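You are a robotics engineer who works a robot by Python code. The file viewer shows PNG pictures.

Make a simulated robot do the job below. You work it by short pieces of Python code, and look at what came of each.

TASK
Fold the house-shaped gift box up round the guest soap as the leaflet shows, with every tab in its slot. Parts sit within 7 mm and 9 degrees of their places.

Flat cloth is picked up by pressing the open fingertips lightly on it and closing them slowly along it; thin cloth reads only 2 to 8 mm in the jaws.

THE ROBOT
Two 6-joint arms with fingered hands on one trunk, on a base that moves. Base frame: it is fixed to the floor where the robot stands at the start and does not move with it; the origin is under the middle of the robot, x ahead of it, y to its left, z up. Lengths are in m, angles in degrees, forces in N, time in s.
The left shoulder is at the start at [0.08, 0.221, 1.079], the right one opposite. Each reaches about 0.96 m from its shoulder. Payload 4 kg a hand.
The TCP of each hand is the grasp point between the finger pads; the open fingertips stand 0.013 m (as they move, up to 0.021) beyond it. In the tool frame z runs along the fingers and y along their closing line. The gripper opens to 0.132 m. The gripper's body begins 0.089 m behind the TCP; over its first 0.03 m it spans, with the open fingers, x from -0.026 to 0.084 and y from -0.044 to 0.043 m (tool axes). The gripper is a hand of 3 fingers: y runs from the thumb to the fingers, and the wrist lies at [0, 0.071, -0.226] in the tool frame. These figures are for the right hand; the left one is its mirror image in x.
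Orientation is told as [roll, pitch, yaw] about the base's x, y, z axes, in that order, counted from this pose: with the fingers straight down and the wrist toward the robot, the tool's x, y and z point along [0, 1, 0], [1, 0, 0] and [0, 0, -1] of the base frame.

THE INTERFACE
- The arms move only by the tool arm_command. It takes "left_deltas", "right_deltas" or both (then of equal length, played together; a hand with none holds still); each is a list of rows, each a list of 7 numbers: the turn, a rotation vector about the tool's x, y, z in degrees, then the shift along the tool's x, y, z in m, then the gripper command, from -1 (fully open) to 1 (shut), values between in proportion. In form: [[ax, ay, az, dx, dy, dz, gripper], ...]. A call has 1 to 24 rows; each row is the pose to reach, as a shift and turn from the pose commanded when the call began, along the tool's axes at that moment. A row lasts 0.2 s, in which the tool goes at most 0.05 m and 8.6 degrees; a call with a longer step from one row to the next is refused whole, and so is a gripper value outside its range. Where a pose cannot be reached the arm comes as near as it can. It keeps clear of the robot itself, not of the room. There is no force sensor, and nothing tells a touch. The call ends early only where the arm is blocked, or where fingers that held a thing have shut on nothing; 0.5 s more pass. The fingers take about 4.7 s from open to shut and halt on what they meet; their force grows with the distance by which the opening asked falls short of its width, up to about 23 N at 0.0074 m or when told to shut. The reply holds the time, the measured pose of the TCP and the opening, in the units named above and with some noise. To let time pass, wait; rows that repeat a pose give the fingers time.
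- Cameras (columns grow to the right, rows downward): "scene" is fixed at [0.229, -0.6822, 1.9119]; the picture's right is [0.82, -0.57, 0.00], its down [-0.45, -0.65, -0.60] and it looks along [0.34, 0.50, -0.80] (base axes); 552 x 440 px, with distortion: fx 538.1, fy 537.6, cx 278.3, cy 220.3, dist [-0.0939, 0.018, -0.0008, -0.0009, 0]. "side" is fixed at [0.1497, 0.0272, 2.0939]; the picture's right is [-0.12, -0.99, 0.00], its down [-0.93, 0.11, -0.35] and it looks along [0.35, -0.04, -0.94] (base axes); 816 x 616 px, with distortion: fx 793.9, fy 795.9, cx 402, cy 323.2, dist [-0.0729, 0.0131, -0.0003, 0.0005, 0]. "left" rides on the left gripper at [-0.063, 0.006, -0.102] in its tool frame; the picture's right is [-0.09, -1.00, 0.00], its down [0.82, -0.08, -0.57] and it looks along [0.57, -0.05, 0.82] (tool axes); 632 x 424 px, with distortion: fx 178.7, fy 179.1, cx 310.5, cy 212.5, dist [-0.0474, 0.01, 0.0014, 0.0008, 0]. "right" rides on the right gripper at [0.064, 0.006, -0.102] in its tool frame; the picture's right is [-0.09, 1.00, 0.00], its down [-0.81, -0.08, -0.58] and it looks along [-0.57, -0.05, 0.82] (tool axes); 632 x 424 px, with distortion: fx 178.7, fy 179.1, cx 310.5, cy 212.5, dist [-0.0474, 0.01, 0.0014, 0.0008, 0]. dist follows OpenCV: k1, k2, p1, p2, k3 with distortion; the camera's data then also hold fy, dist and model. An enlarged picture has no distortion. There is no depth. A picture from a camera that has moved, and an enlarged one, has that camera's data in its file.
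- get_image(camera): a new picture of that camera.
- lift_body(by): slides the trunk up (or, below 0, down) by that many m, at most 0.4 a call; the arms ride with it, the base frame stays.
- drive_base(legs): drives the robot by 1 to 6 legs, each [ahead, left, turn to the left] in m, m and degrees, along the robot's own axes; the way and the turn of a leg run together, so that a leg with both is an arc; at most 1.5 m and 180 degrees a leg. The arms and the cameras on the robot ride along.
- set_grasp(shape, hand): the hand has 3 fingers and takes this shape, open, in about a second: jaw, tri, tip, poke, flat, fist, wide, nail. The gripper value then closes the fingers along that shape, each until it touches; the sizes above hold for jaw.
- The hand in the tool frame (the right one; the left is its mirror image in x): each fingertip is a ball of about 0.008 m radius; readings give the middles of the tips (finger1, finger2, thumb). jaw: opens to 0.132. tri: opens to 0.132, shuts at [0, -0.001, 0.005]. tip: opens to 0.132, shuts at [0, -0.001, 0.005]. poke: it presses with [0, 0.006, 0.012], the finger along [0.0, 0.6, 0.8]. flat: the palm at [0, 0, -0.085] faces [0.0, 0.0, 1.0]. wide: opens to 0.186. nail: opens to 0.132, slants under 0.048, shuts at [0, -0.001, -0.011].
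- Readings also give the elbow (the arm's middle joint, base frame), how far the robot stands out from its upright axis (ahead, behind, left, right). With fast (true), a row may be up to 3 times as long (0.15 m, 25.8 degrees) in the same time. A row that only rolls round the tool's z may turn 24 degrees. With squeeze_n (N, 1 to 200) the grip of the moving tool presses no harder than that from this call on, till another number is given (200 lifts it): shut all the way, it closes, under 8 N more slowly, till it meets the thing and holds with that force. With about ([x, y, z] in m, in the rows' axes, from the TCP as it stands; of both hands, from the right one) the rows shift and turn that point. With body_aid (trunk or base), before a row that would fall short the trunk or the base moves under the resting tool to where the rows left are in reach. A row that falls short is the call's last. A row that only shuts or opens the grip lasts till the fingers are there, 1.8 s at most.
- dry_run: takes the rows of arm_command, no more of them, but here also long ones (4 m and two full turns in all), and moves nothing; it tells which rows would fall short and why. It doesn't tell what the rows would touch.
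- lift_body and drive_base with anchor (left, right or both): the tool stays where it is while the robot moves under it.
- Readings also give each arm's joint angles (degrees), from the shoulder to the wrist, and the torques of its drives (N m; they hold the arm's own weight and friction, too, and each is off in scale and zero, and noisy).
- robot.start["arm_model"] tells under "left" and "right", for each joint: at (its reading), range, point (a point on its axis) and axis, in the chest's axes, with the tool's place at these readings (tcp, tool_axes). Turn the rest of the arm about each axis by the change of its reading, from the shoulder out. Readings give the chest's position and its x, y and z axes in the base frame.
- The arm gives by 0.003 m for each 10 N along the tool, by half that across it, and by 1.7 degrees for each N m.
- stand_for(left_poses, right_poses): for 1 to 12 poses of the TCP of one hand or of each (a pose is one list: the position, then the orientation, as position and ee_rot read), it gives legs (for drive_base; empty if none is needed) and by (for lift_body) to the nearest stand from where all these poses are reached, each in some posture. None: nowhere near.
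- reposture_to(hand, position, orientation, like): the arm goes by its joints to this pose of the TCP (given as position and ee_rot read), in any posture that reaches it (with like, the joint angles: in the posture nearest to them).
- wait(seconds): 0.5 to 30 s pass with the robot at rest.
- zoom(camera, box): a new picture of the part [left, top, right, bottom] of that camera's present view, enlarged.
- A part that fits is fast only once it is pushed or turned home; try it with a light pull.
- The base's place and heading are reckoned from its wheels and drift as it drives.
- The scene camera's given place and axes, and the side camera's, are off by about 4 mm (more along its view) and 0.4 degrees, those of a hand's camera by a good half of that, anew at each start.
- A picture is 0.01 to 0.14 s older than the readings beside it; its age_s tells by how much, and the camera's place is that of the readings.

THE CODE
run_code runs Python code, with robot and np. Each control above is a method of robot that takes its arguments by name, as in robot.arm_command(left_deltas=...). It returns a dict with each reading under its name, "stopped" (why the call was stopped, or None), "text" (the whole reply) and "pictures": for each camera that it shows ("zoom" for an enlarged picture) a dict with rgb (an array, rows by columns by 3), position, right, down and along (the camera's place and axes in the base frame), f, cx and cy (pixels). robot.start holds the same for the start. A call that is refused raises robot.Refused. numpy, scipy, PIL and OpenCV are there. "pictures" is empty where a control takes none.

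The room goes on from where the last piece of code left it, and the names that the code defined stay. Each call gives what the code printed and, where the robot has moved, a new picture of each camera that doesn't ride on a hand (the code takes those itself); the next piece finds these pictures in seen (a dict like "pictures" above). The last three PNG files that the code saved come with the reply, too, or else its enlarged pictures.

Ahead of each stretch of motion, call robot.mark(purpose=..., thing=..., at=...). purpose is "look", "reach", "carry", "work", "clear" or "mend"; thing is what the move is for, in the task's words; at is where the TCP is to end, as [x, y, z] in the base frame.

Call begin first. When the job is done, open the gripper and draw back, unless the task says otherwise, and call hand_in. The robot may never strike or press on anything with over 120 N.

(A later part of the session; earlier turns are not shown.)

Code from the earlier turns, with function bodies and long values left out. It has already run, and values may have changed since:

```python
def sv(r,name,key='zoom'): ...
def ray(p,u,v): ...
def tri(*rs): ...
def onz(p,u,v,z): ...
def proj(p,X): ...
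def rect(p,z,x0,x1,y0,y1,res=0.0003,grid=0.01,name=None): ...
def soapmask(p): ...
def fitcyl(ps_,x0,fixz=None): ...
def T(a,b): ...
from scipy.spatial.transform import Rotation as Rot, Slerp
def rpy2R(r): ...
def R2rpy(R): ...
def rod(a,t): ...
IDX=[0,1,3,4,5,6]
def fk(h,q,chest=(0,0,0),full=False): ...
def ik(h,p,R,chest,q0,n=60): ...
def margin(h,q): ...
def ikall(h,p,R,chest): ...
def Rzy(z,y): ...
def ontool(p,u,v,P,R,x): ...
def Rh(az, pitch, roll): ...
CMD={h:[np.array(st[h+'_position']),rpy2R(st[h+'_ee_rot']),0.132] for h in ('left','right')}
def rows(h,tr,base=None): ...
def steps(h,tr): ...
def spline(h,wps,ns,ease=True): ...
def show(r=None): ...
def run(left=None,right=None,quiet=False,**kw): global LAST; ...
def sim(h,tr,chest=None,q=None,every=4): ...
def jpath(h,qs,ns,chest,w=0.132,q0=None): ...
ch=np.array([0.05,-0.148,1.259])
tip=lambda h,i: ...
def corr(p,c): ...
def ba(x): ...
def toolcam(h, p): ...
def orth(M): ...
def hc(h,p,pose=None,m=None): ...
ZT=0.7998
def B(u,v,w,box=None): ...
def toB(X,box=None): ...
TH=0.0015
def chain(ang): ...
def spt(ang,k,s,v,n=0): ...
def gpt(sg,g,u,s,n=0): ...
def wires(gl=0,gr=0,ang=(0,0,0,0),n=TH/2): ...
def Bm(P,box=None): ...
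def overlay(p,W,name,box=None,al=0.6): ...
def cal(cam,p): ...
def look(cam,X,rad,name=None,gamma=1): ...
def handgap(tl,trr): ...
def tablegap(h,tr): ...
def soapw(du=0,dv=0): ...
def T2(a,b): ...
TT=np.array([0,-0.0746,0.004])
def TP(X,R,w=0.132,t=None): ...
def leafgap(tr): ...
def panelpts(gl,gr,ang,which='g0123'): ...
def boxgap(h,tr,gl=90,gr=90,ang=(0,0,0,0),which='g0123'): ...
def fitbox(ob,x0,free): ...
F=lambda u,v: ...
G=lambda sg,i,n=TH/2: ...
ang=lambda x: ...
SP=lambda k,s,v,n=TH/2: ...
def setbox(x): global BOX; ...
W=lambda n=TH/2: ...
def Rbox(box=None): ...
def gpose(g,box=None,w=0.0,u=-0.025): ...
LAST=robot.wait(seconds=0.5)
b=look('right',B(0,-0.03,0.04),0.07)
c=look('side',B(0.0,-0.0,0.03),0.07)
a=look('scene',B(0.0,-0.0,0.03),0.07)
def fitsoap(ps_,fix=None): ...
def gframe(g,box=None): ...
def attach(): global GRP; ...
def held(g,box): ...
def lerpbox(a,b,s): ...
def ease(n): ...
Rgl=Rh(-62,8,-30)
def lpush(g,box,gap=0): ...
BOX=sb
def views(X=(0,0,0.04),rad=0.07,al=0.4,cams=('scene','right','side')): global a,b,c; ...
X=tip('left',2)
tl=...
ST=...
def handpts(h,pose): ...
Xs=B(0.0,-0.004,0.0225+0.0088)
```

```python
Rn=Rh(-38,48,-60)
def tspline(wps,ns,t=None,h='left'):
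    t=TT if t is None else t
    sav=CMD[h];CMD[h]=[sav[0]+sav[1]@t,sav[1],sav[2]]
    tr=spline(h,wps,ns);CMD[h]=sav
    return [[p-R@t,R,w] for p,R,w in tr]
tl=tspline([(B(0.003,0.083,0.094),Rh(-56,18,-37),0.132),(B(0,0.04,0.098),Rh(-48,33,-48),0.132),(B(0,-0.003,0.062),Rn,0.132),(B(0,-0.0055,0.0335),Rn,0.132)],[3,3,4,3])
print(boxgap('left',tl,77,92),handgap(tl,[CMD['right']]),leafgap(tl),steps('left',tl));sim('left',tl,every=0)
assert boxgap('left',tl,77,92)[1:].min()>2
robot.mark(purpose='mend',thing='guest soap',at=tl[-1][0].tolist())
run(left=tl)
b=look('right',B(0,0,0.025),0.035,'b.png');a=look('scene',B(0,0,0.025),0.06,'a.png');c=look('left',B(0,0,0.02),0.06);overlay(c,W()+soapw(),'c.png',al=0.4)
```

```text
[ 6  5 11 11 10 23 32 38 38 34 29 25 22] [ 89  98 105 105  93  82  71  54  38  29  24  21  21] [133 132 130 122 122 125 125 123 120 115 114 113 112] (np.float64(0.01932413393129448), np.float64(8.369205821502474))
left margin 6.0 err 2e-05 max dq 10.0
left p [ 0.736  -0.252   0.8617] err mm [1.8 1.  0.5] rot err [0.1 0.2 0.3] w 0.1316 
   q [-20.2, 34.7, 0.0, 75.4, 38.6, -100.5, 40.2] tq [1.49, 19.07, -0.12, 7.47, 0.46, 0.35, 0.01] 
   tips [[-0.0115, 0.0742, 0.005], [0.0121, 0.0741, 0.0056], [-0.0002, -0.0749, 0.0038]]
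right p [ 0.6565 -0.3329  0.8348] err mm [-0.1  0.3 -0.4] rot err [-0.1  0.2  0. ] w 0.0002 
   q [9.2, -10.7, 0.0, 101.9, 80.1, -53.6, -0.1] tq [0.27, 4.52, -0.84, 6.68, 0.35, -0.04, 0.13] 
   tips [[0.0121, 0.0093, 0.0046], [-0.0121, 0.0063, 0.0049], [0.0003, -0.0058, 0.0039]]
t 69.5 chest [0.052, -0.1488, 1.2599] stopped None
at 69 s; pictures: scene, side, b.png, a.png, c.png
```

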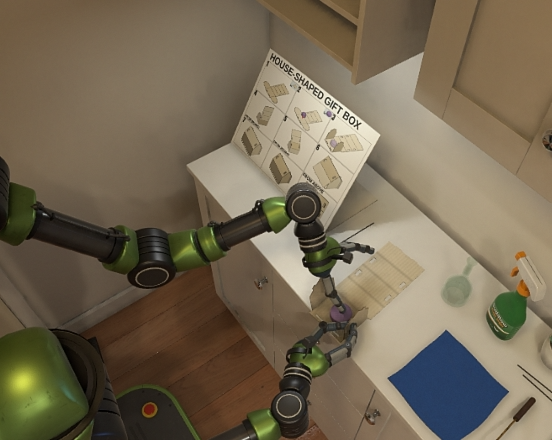

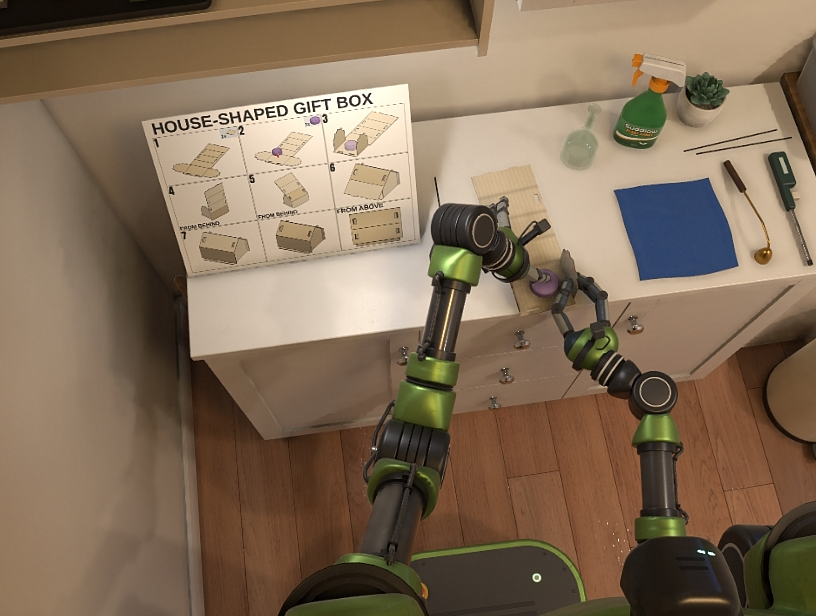

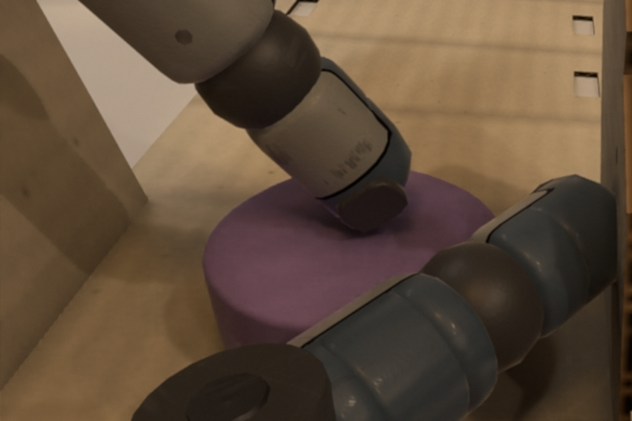

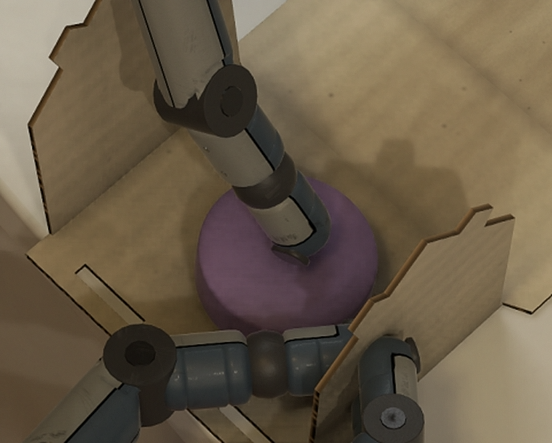

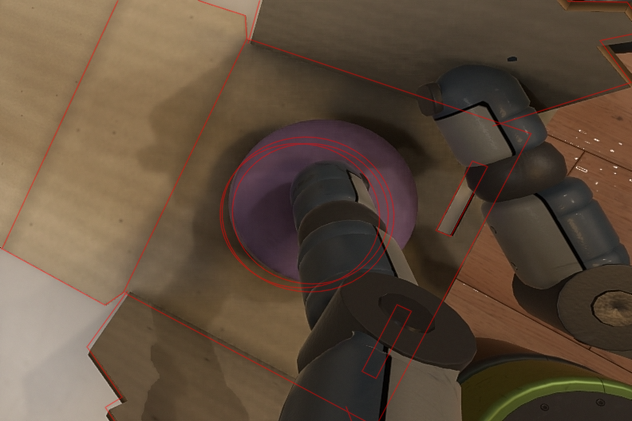

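```python
tl=[TP(B(*x),Rn) for x in [(0,-0.0055,0.0315),(0,-0.0055,0.0303),(0.0003,-0.0042,0.0303),(0.0008,-0.002,0.0303),(0.0012,0.0,0.0303),(0.0013,0.0006,0.0303)]]
run(left=tl)
b=look('right',B(0,0,0.025),0.035);overlay(b,W()+soapw(),'b.png',al=0.4);a=look('scene',B(0,0,0.025),0.06);overlay(a,W()+soapw(),'a.png',al=0.4);c=look('side',B(0,0,0.02),0.06);overlay(c,W()+soapw(),'c.png',al=0.4)
```

```text
left p [ 0.7374 -0.248   0.8596] err mm [ 2.7 -1.2  1.6] rot err [-0.5  0.7  0.5] w 0.1319 
   q [-19.5, 34.6, 0.0, 75.1, 39.4, -100.6, 40.0] tq [3.18, 15.47, -0.19, 5.66, -0.59, -0.36, 0.17] 
   tips [[-0.0115, 0.0742, 0.005], [0.0121, 0.0741, 0.0056], [0.0001, -0.0767, 0.0037]]
right p [ 0.6564 -0.3329  0.8348] err mm [-0.2  0.3 -0.4] rot err [-0.1  0.2  0. ] w 0.0002 
   q [9.1, -10.7, 0.0, 101.8, 80.1, -53.6, -0.1] tq [0.22, 4.68, -0.49, 6.86, 0.37, -0.02, 0.12] 
   tips [[0.0121, 0.0093, 0.0046], [-0.0121, 0.0063, 0.0049], [0.0003, -0.0058, 0.0039]]
t 70.9 chest [0.0512, -0.1482, 1.258] stopped None
at 71 s; pictures: scene, side, b.png, a.png, c.png
```

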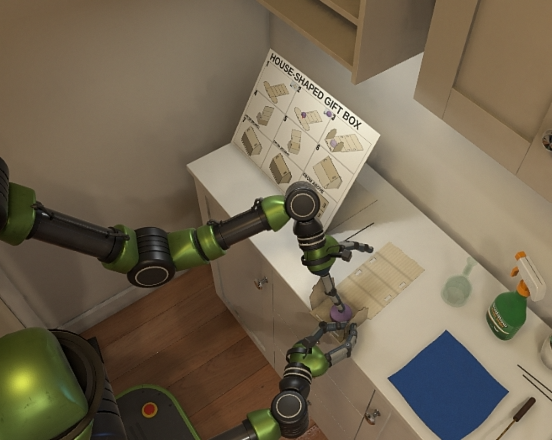

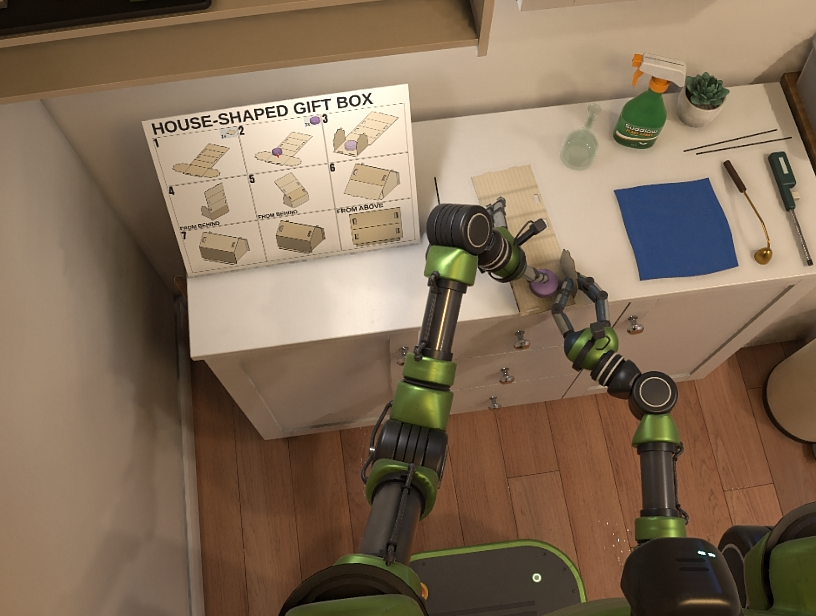

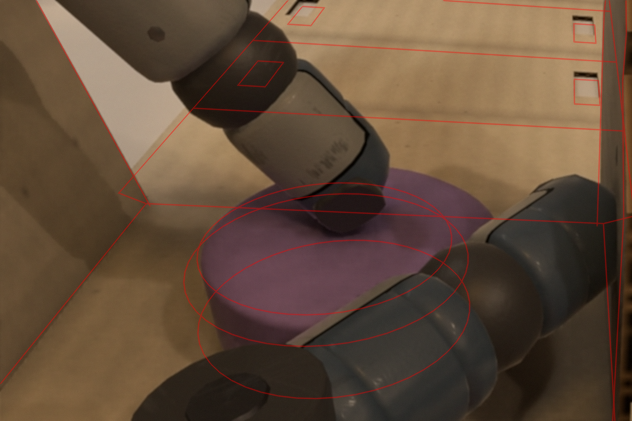

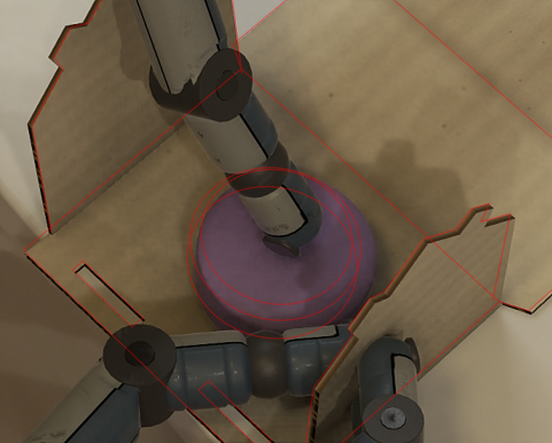

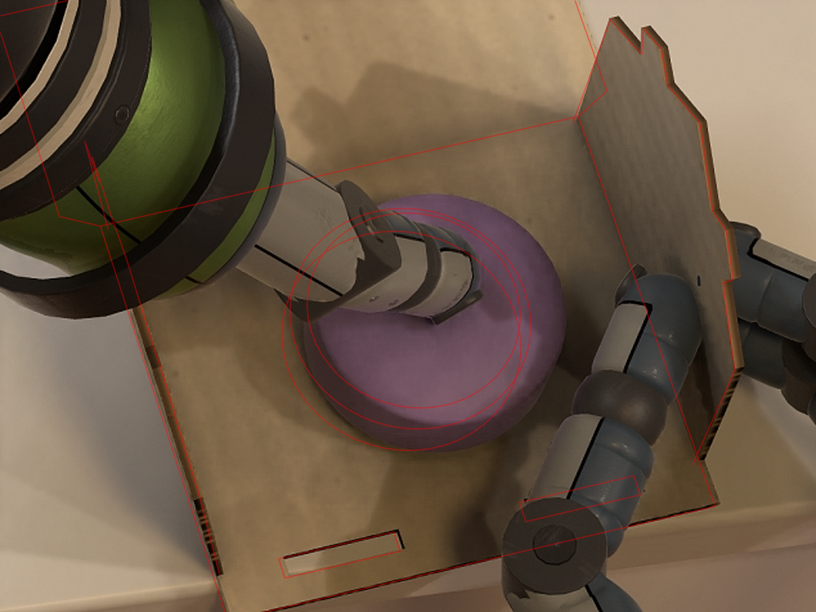

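```python
tl=[TP(B(*x),Rn) for x in [(0.0013,-0.001,0.034),(0.0015,-0.006,0.038),(0.002,-0.018,0.039),(0.0025,-0.030,0.037),(0.003,-0.0355,0.033),(0.003,-0.036,0.029),(0.003,-0.0358,0.0262),(0.003,-0.0342,0.0258),(0.003,-0.032,0.0258),(0.003,-0.0305,0.0258)]]
print(boxgap('left',tl,77,92),handgap(tl,[CMD['right']]))
run(left=tl)
b=look('right',B(0,-0.01,0.025),0.035);overlay(b,W()+soapw(),'b.png',al=0.4);a=look('scene',B(0,0,0.025),0.06);overlay(a,W()+soapw(),'a.png',al=0.4);c=look('side',B(0,0,0.02),0.06);overlay(c,W()+soapw(),'c.png',al=0.4)
```

```text
[19 25 22 10  4  4  4  6  8 10] [25 22 13  6  5  5  5  5  7  7]
left p [ 0.7418 -0.2775  0.8537] err mm [ 1.7 -0.1  0.2] rot err [0.1 0.3 0.2] w 0.1315 
   q [-22.3, 36.9, 0.0, 70.1, 37.9, -96.9, 39.9] tq [2.05, 19.49, -0.19, 7.91, 0.53, 0.2, 0.04] 
   tips [[-0.0115, 0.0742, 0.005], [0.0121, 0.0741, 0.0056], [0.0003, -0.0749, 0.0036]]
right p [ 0.6564 -0.3329  0.8348] err mm [-0.2  0.3 -0.4] rot err [-0.1  0.2  0. ] w 0.0002 
   q [9.2, -10.7, 0.0, 101.9, 80.1, -53.6, -0.1] tq [0.55, 4.93, -0.64, 6.49, 0.36, -0.02, 0.15] 
   tips [[0.0121, 0.0093, 0.0046], [-0.0121, 0.0063, 0.0049], [0.0003, -0.0058, 0.0039]]
t 73.3 chest [0.0515, -0.1482, 1.2592] stopped None
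at 73 s; pictures: scene, side, b.png, a.png, c.png
```

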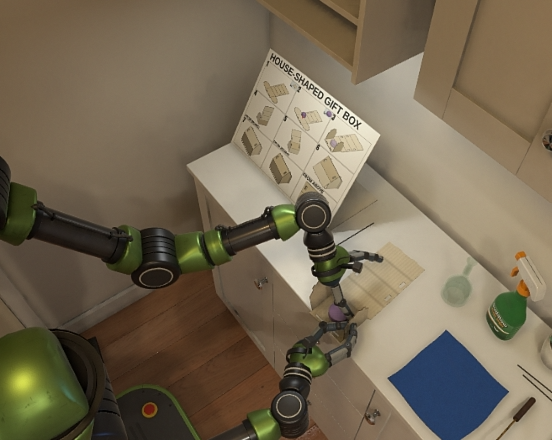

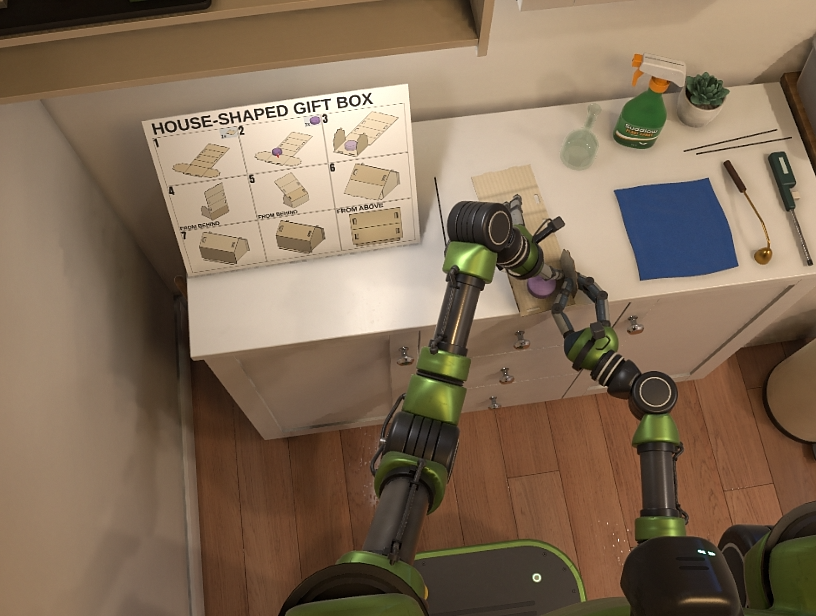

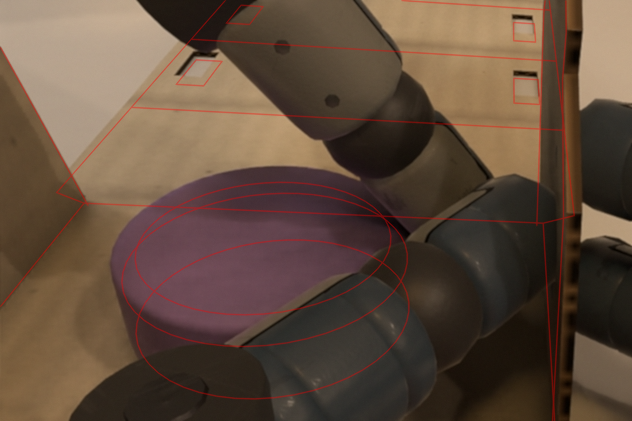

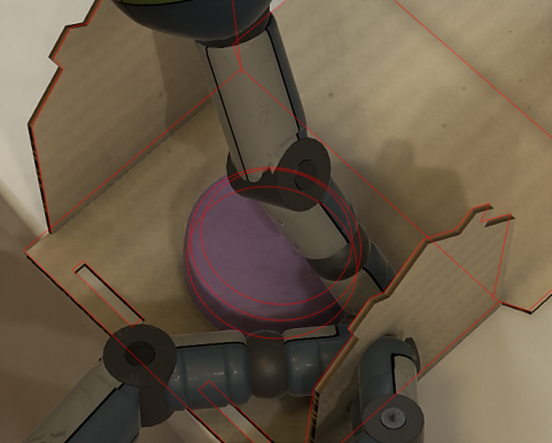

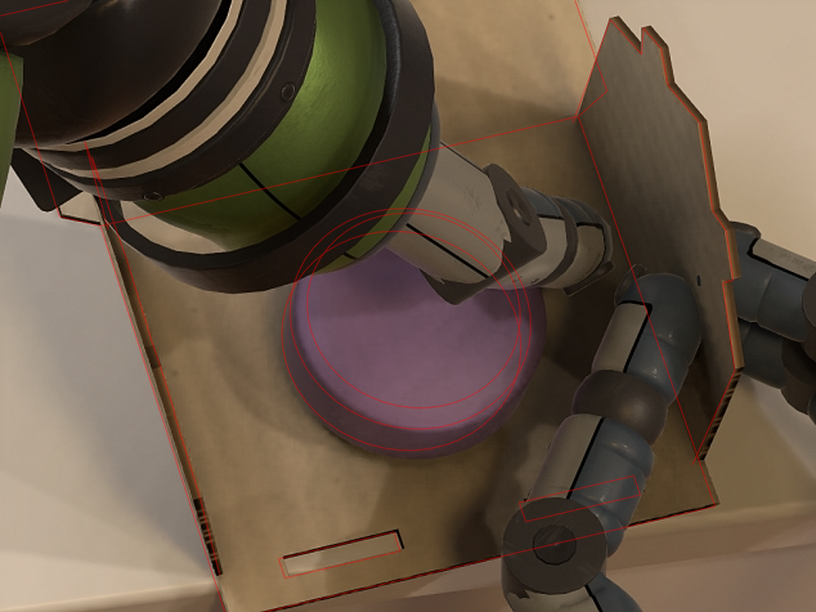

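```python
B0=[BOX[0].copy(),BOX[1],0,0]
def tilted(t):
    pv=np.array([-0.046,0,0]);bx=[B0[0].copy(),B0[1],t,0];bx[0]=bx[0]+Bm(pv,B0)-Bm(pv,bx);return bx
Ru=Rh(-50,5,-30)
tl=tspline([(B(0.004,-0.032,0.036),Rn,0.132),(B(0.012,-0.02,0.075),Rh(-39,44,-57),0.132),(B(0.07,0.03,0.085),Rh(-44,27,-45),0.132),(B(0.112,0.074,0.055),Rh(-49,9,-33),0.132),(B(0.115,0.076,0.014),Ru,0.132)],[2,2,5,5,4])
trr=[CMD['right']]*9+[held(92,tilted(8*s)) for s in ease(9)]
print(boxgap('left',tl,77,92),handgap(tl,trr),leafgap(tl),tablegap('left',tl),tablegap('right',trr),steps('left',tl));sim('left',tl,every=0);sim('right',trr,every=0)
BOX=tilted(8);g8=boxgap('left',tl,77,92);print(g8);BOX=B0
assert boxgap('left',tl,77,92).min()>3 and leafgap(tl).min()>15 and g8[9:].min()>3
robot.mark(purpose='reach',thing='back wall of the gift box',at=tl[-1][0].tolist())
run(left=tl,right=trr)
BOX=tilted(8);views((0.1,0,0.01),0.13,cams=('scene','left','side'))
```

```text
[ 9  8  8 15 23 35 44 42 45 48 53 59 52 44 35 25 17 14] [  7   6   9  29  43  57  74  91 106 120 135 148 157 159 161 162 164 165] [134 135 136 135 131 122 111 100  89  78  64  52  44  41  38  34  30  28] [18 22 33 60 69 72 74 76 76 74 68 60 51 42 32 21 11  5] [17 17 17 17 17 17 17 17 17 17 17 18 18 19 19 19 19 19] (np.float64(0.02971058940987598), np.float64(5.047630666151244))
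left margin 13.5 err 2e-05 max dq 7.1
right margin 45.8 err 1e-05 max dq 2.7
[ 9  8  9 15 23 36 39 41 45 48 47 38 31 24 16 10 10 12]
left p [ 0.8103 -0.1705  0.8789] err mm [1.6 0.6 0.4] rot err [0.2 0.  0.3] w 0.1315 
   q [-5.4, 30.1, 0.0, 67.2, 48.1, -78.1, -31.1] tq [2.18, 19.19, -0.11, 7.88, 0.73, 0.37, 0.04] 
   tips [[-0.0115, 0.0742, 0.005], [0.0121, 0.0741, 0.0056], [0.0003, -0.0749, 0.0036]]
right p [ 0.6509 -0.3349  0.8391] err mm [-0.6 -1.1  1.1] rot err [-0.   0.1  0. ] w 0.0002 
   q [9.4, -10.9, 0.0, 97.2, 92.0, -53.0, -15.8] tq [0.55, 5.73, -0.65, 7.4, 0.49, -0.19, 0.04] 
   tips [[0.0122, 0.0101, 0.0049], [-0.0121, 0.006, 0.0049], [0.0003, -0.0058, 0.0039]]
t 77.4 chest [0.0516, -0.1477, 1.2592] stopped None
at 77 s; pictures: scene, side, a.png, b.png, c.png
```

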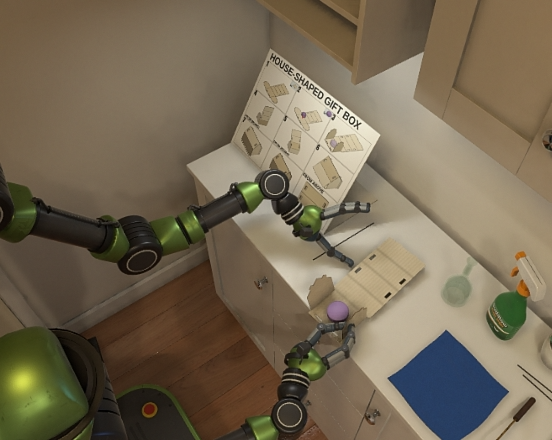

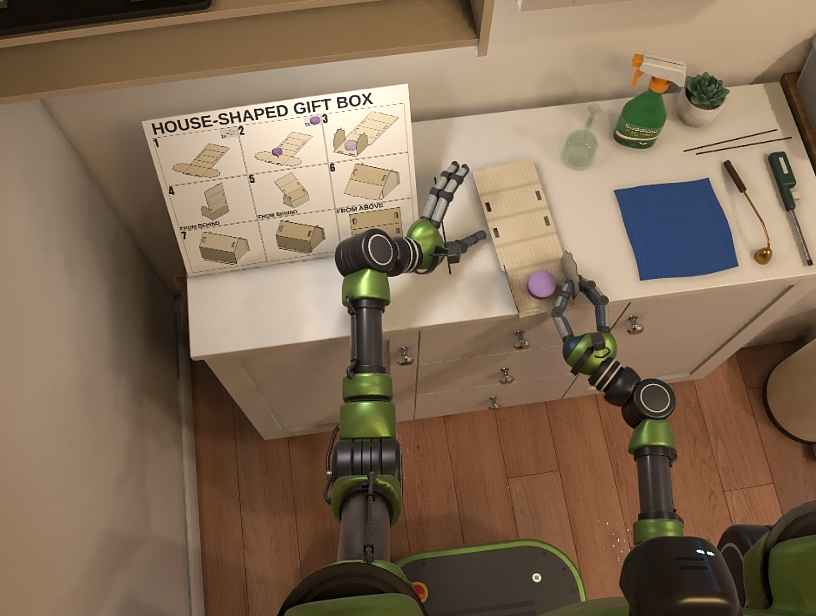

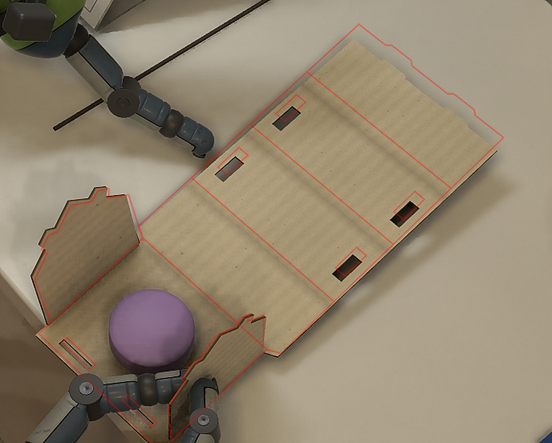

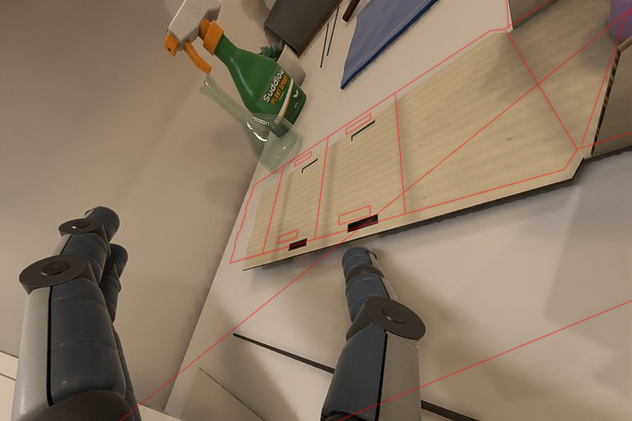

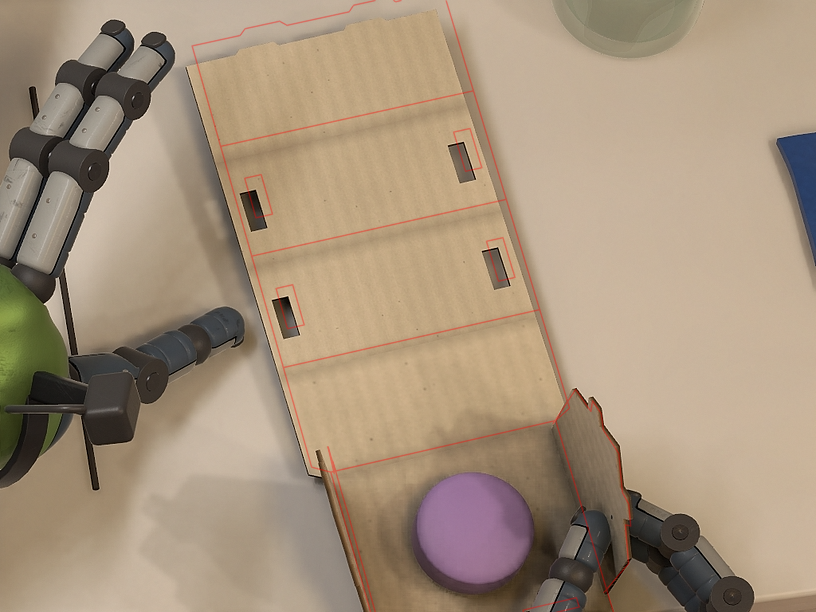

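```python
S1=dict(ST);S1.update(x=BOX[0][0],y=BOX[0][1],z=BOX[0][2],tilt=8)
S1=fitbox([(c,SP(3,.0484,.0578),188,67),(c,SP(3,.0484,-.0578),437,10),(c,SP(2,.0354,.0514),240,192),(c,SP(2,.0354,-.0514),465,142),(c,SP(1,.0354,.0514),272,299),(c,SP(1,.0354,-.0514),498,247),(c,SP(0,.004,.0578),308,475),(c,G(-1,11),573,390),(c,G(1,11),321,450),
(a,SP(3,.0484,.0578),353,40),(a,SP(3,.0484,-.0578),497,150),(a,F(-.0481,.0504),36,334),(a,SP(0,.004,-.0578),278,357),(a,G(1,1),32,277),(a,G(1,11),129,195),(a,G(-1,11,-TH/2),265,315),
(b,SP(3,.0484,.0578),243,268),(b,SP(0,.004,.0578),572,180),(b,SP(1,.0166,.0514),378,222)],S1,['x','y','z','yaw','tilt','roll','a0'])
setbox(S1)
for s_ in (0,0.025,0.05): print(Bm(spt(ang(S1),1,s_,0.0578,-TH/2))-[0,0,ZT])
print(Bm([-.048,.05,0])[2]-ZT,Bm([-.048,-.05,0])[2]-ZT)
overlay(b,wires(77,92,ang(S1)),'b.png');BOX=B0
look('left',tip('left',2),0.04,'a.png')['f']
```

```text
{'x': 0.672, 'y': -0.2827, 'z': 0.8042, 'yaw': 6.7684, 'tilt': 4.8865, 'roll': -1.0951, 'a0': -0.3782} res mm [-0.  -0.6  0.2 -0.1  0.3  0.5  0.   0.1  0.2  0.4  0.4  0.4  0.5 -0.4 -1.4 -0.   0.2 -0.6  0.9 -0.3  0.3  0.3 -0.2  0.1 -0.4 -0.5  0.9  0.3 -0.8  0.4 -0.4
  0.  -0.6  1.4 -0.1 -0.9  0.5  0.3]
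[ 0.7539 -0.2148  0.0106]
[ 0.7786 -0.2119  0.0126]
[ 0.8034 -0.2089  0.0145]
-0.0006323892556283628 0.0012718076217980157
at 77 s; pictures: b.png, a.png
```

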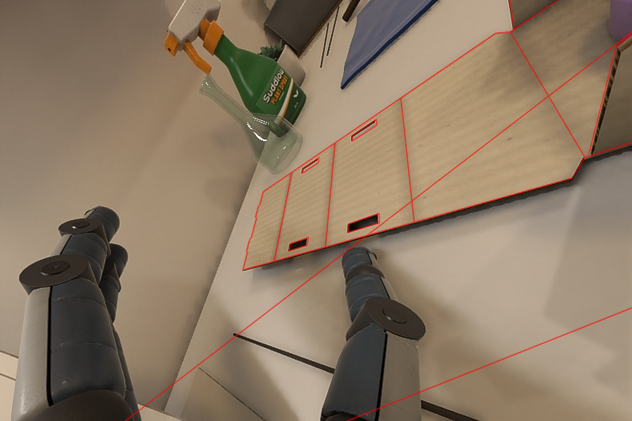

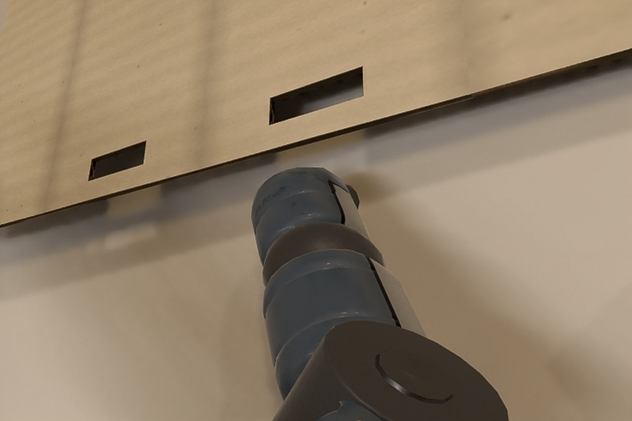

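```python
def lth(phi,R,v=0.038): return TP(Bm(spt([phi,0,0,0],1,0.030,v,-0.0095),B0),R)
trr=[held(92,tilted(t)) for t in (9.5,11.5,12.5,12.5,12.5,12.5,12.5,11,8,5,2.2,0.6,0)]
tl=[TP(B(*x),Ru) for x in [(0.116,0.076,0.0135),(0.117,0.075,0.013),(0.118,0.072,0.0128),(0.119,0.065,0.0128),(0.12,0.056,0.0128),(0.12,0.047,0.0135),(0.12,0.041,0.016)]]+[lth(p_,Rh(-50,5,-30-k)) for k,p_ in enumerate((21,24,27.5,31,34,36))]
print(leafgap(tl),tablegap('left',tl));sim('left',tl,every=0)
robot.mark(purpose='work',thing='back wall of the gift box',at=tl[-1][0].tolist())
run(left=tl,right=trr)
ST['a0']=38;views((0.06,0,0.04),0.12,cams=('scene','right','side'))
```

```text
[27 27 27 31 36 42 45 49 51 52 53 54 53] [ 5  4  4  4  4  5  7 12 16 21 25 29 31]
left margin 36.6 err 1e-05 max dq 1.9
left p [ 0.8126 -0.2053  0.9023] err mm [0.5 0.4 1.2] rot err [ 0.3 -0.  -0.1] w 0.1315 
   q [-8.3, 32.5, 0.0, 66.7, 49.8, -78.9, -24.7] tq [1.25, 19.85, -0.13, 8.01, 0.84, 0.41, 0.01] 
   tips [[-0.0115, 0.0742, 0.005], [0.0121, 0.0741, 0.0056], [0.0003, -0.0749, 0.0036]]
right p [ 0.6574 -0.3329  0.8362] err mm [0.8 0.3 1. ] rot err [ 0.2 -0.  -0.1] w 0.0002 
   q [9.1, -10.7, 0.0, 101.8, 80.6, -53.3, -0.5] tq [0.48, 5.32, -0.52, 6.58, 0.44, 0.01, 0.06] 
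   tips [[0.0114, 0.0092, 0.0048], [-0.0121, 0.006, 0.0049], [0.0003, -0.0058, 0.0039]]
t 80.5 chest [0.0516, -0.1478, 1.2591] stopped None
at 80 s; pictures: scene, side, a.png, b.png, c.png
```

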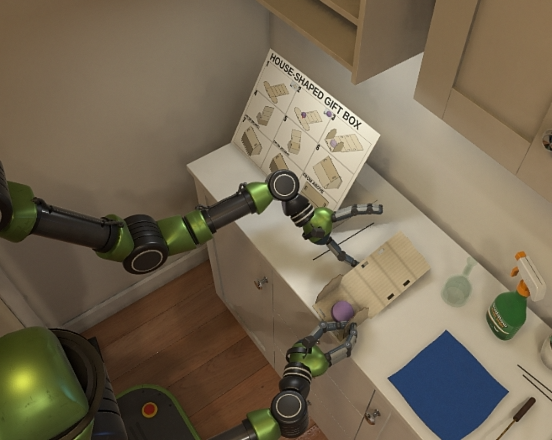

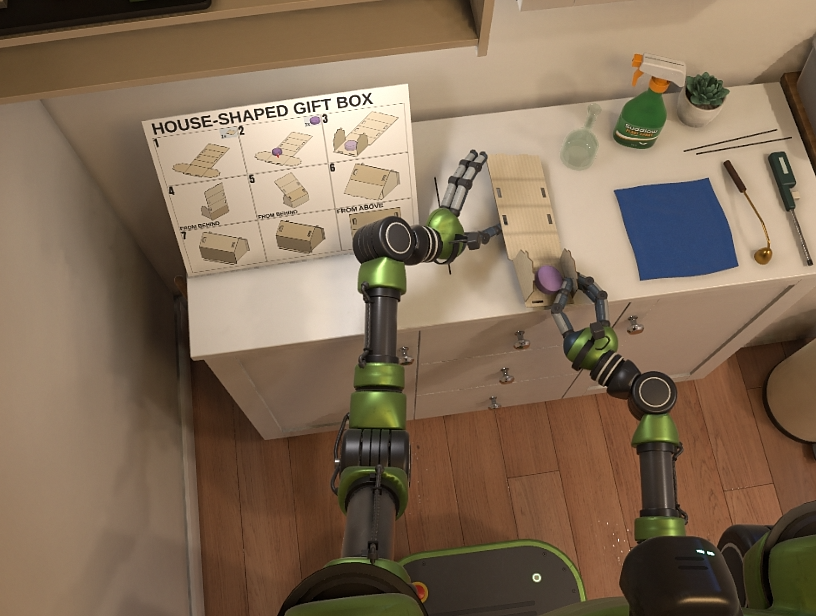

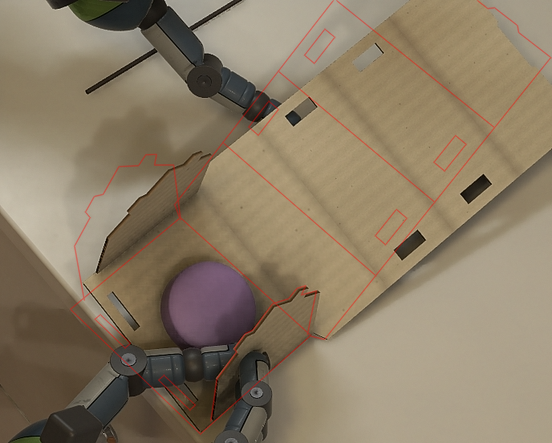

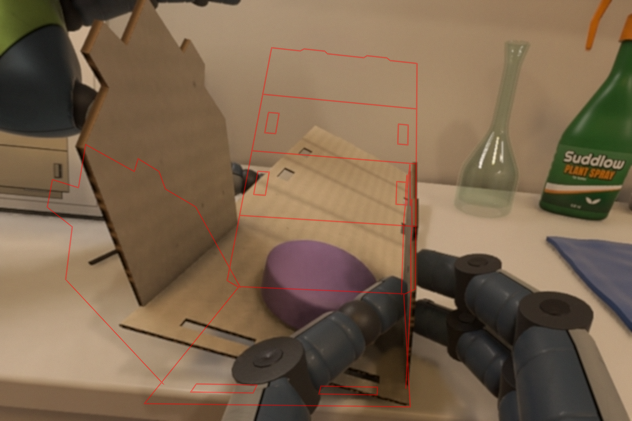

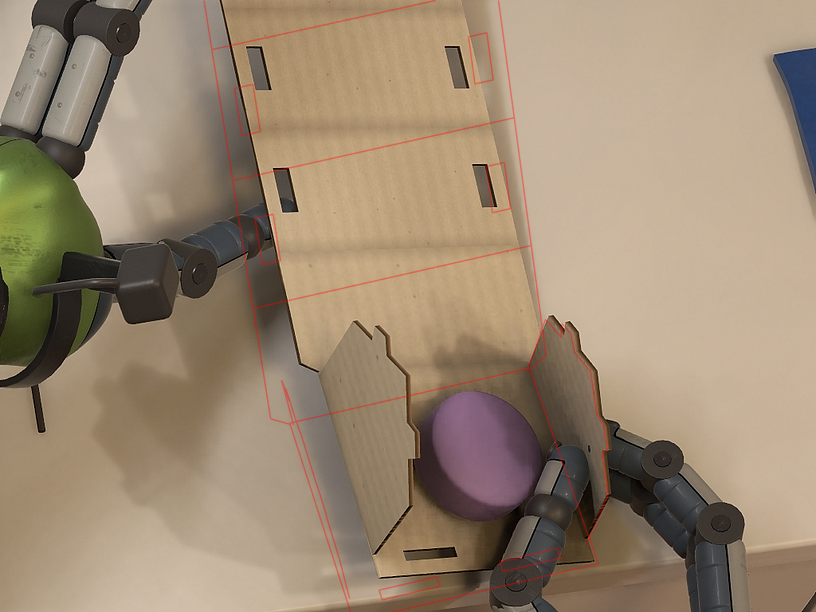

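```python
S1=dict(ST);S1.update(z=ZT+0.02,tilt=4,roll=20,a0=5,gr=112)
S1=fitbox([(c,F(-.0481,.0504),379,576),(c,F(-.0481,-.0504),596,560),(c,SP(2,.0354,.0514),246,47),(c,SP(2,.0354,-.0514),460,46),(c,SP(1,.0354,.0514),273,169),(c,SP(1,.0354,-.0514),487,164),(c,SP(0,.004,.0578),301,362),(c,G(-1,11),549,317),(c,G(1,11),358,321),(c,G(1,1),411,505),(c,G(-1,1),606,497),
(a,F(-.0481,.0504),84,284),(a,SP(0,.004,-.0578),328,338),(a,G(-1,11,-TH/2),319,292),(a,F(-.0481,-.0504),202,431),(a,SP(2,.0354,-.0514),492,187),(a,SP(2,.0354,.0514),376,41),
(b,F(-.0481,.0504),119,323),(b,F(-.0481,-.0504),408,403),(b,SP(3,.0484,.0578),316,125),(b,G(1,1),83,149)],S1,['x','y','z','yaw','tilt','roll','a0','a1','gl','gr'])
setbox(S1);print(fitsoap([c]))
overlay(b,wires(S1['gl'],S1['gr'],ang(S1))+soapw(),'b.png');overlay(c,wires(S1['gl'],S1['gr'],ang(S1))+soapw(),'c.png');BOX=B0
```

```text
{'x': 0.6763, 'y': -0.2861, 'z': 0.8196, 'yaw': 5.6497, 'tilt': 2.0989, 'roll': 21.5175, 'a0': 5.1367, 'a1': 1.8999, 'gl': 75.7966, 'gr': 113.5545} res mm [ 0.5  0.5 -0.6  0.2  0.2 -0.2  0.1 -0.1 -0.2 -0.1  0.   0.2  0.4  0.2 -0.1 -0.5 -0.2 -0.3  0.6  0.4 -0.1 -0.5 -0.2 -0.8  0.1  0.4  0.4 -0.5 -0.5  0.2  0.
 -1.7 -0.2  1.1  0.4  0.1 -0.   0.4  0.6  0.2 -0.3  0. ]
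(array([  1.5, -11.7,   7.8,  23.8]), np.float64(5.481944867174628))
at 80 s; pictures: b.png, c.png
```

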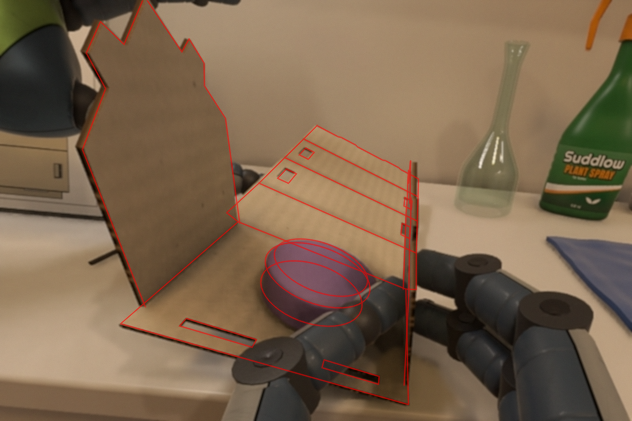

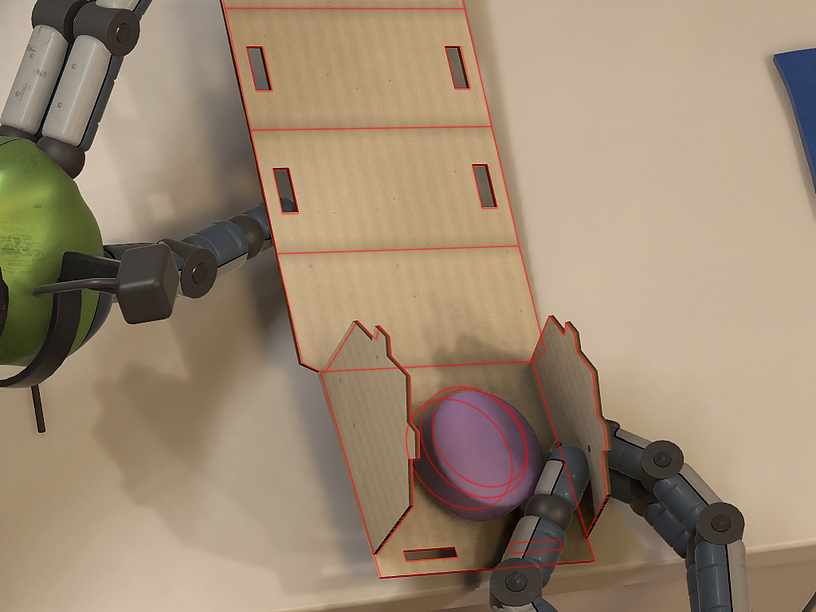

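```python
tl=tspline([(B(0.137,0.049,0.0128),Ru,0.132)],[7])
Rhold=Rbox(B0)@Rh(0,8,85)
def TF1(w,h='right'): return np.array([0.012 if h=='right' else -0.012,w/2+0.0082,0.005])
def TTh(w): return np.array([0,-(w/2+0.0088),0.004])
f0=toB(tip('right',0));print(f0)
pR0,RR0=CMD['right'][:2]
slr=Slerp([0,1],Rot.from_matrix([RR0,Rhold]))
trr=[CMD['right']]*6
for w_,s_,z_ in zip([0.004,0.009,0.0135,0.018,0.0225,0.027,0.0315,0.036,0.036],[0,0.05,0.2,0.4,0.6,0.8,0.95,1,1],[0,0.1,0.45,0.8,1,1,1,1,1]):
    R=slr(s_).as_matrix();X=np.array([f0[0]+(-0.005-f0[0])*s_,-0.0560,f0[2]+(0.060-f0[2])*z_])
    trr.append(TP(B(*X),R,w_,TF1(w_)))
print([np.round(toB(p+R@TTh(w)),4) for p,R,w in trr[6:]],leafgap(tl),steps('right',trr))
robot.mark(purpose='mend',thing='floor of the gift box',at=trr[-1][0].tolist())
run(left=tl,right=trr)
ST.update(a0=7,a1=2);views((0.02,0,0.03),0.08)
```

```text
[-0.0186 -0.055   0.0481]
[array([-0.019 , -0.0373,  0.0327]), array([-0.0182, -0.0323,  0.0332]), array([-0.0165, -0.0277,  0.037 ]), array([-0.0143, -0.023 ,  0.041 ]), array([-0.0122, -0.0182,  0.0434]), array([-0.0102, -0.0135,  0.0437]), array([-0.0087, -0.0088,  0.0439]), array([-0.0083, -0.0042,  0.0437]), array([-0.0083, -0.0042,  0.0437])] [52 48 43 39 34 30 28] (np.float64(0.005374882976371857), np.float64(1.7646851292284393))
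left p [ 0.835  -0.196   0.8757] err mm [ 1.2 -0.8 -1.6] rot err [-0.2 -0.1  0.1] w 0.1317 
   q [-7.4, 35.7, 0.0, 57.6, 48.6, -73.8, -33.2] tq [1.57, 20.22, -0.09, 8.06, 0.74, 0.31, 0.09] 
   tips [[-0.0115, 0.0742, 0.005], [0.0121, 0.0741, 0.0056], [0.0003, -0.0749, 0.0036]]
right p [ 0.6658 -0.3138  0.8458] err mm [-0.1  1.4 -0.6] rot err [ 0.1  0.3 -0.1] w 0.0372 
   q [7.4, -8.7, 0.0, 105.5, 74.1, -57.0, 16.0] tq [-0.06, 5.67, -0.66, 7.61, 0.43, 0.27, 0.05] 
   tips [[0.0124, 0.0296, 0.0054], [-0.0124, 0.0261, 0.0043], [-0.0005, -0.0269, 0.0039]]
t 83.9 chest [0.0518, -0.1477, 1.2592] stopped None
at 84 s; pictures: scene, side, a.png, b.png, c.png
```

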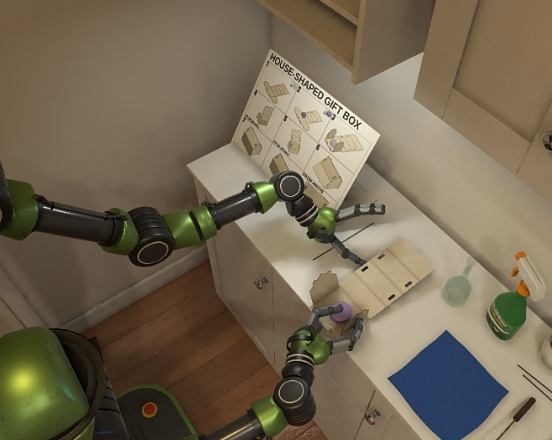

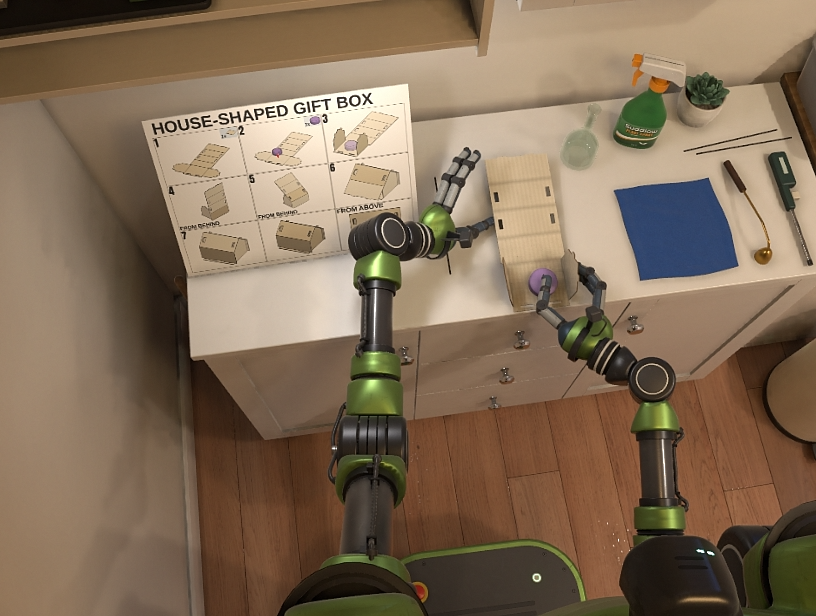

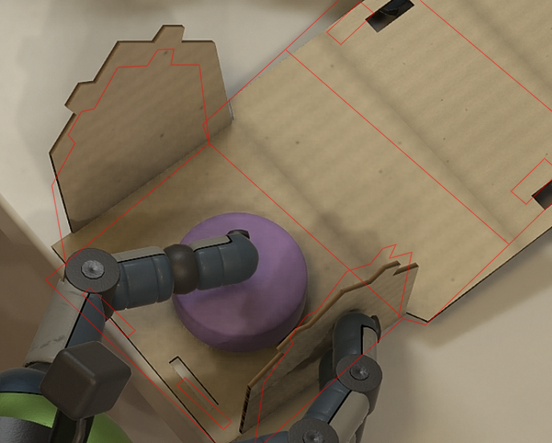

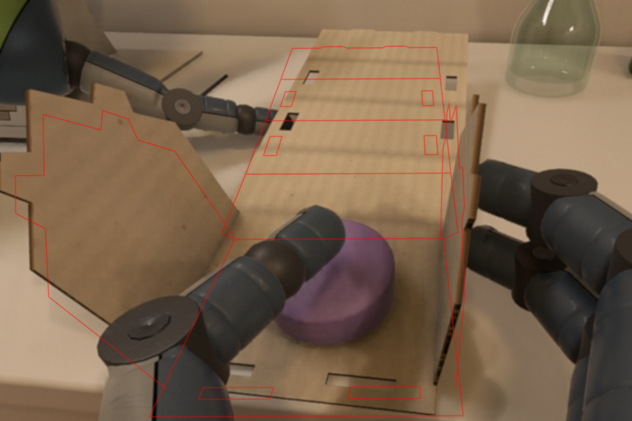

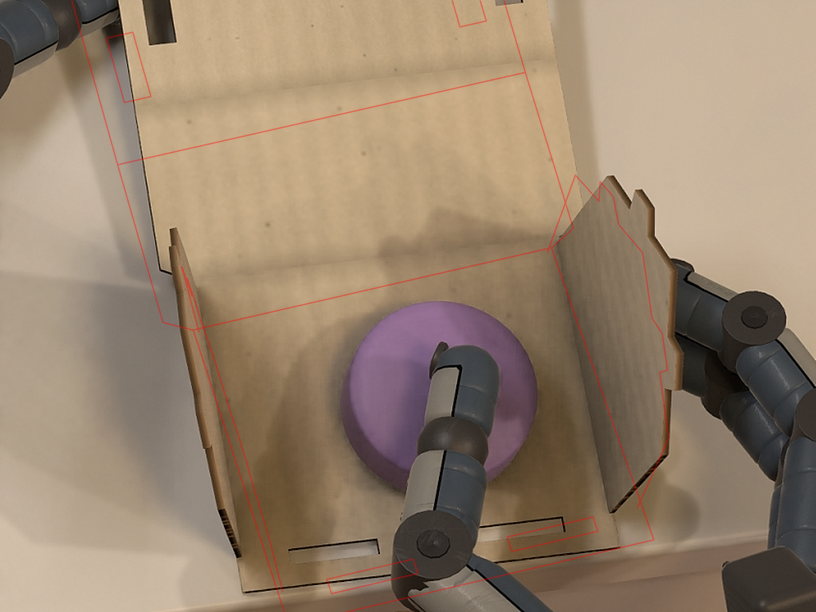

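```python
S1=dict(ST);S1.update(z=ZT+0.003,tilt=2,roll=2,a0=5,gr=88)
S1=fitbox([(c,F(-.0481,.0504),243,590),(c,F(-.0481,-.0504),619,545),(c,F(-.038,.013),378,539),(c,F(-.038,-.0368),562,517),(c,SP(1,.0166,.0439),176,42),(c,SP(0,.004,.0578),160,268),(c,G(-1,11),608,177),(c,G(1,11),177,228),(c,G(1,1),227,508),(c,G(-1,1),664,455),(c,G(-1,0),609,511),(c,G(1,0),242,555),
(a,F(-.0481,.0504),51,246),(a,SP(0,.004,-.0578),429,320),(a,G(-1,11,-TH/2),419,265),(a,G(1,1),51,152),(a,G(1,6),118,45),(a,G(1,11),215,43),(a,G(1,12),232,118),
(b,F(-.0481,-.0504),435,412),(b,SP(3,.0484,.0578),320,31),(b,SP(3,.0484,-.0578),468,35),(b,G(1,1),34,268)],S1,['x','y','z','yaw','tilt','roll','a0','a1','gl','gr'])
setbox(S1);ST=S1
inB=lambda X,box=None:Rbox(box).T@(X-(box or BOX)[0])
print(inB(tip('left',2)),inB(tip('right',2)),inB(tip('right',0)),inB(tip('right',1)))
def soapw(du=0,dv=0):
    t=np.linspace(0,2*np.pi,50);return [np.c_[du+r*np.cos(t),dv+r*np.sin(t),np.full(50,TH+z)] for r,z in ((0.0242,0.002),(0.0242,0.0185),(0.021,0.0215))]
overlay(c,W()+soapw(),'c.png');overlay(a,W()+soapw(),'a.png')
l=look('left',tip('left',2),0.05);overlay(l,W(),'b.png')
```

```text
{'x': 0.6792, 'y': -0.2789, 'z': 0.8047, 'yaw': 0.449, 'tilt': 5.4541, 'roll': 0.4785, 'a0': 2.5607, 'a1': 0.9389, 'gl': 76.0132, 'gr': 85.5458} res mm [ 0.4  0.4  0.2  0.2 -0.1 -0.2  0.1 -0.4 -0.2 -0.   0.1  0.   0.2 -0.6  0.1 -0.3 -0.1  0.3  0.   0.  -0.3  0.3  0.3  0.3  0.3 -0.5 -0.6 -0.7 -0.  -0.3  0.2
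  1.2  0.6 -0.9 -0.2 -0.7  0.1  0.9 -0.3  0.7  1.3 -0.5 -1.   0.2 -0.1  0.7]
[ 0.1254  0.0603 -0.005 ] [-0.0094 -0.0089  0.0394] [ 0.0023 -0.0631  0.0563] [-0.0047 -0.0625  0.0322]
at 84 s; pictures: c.png, a.png, b.png
```

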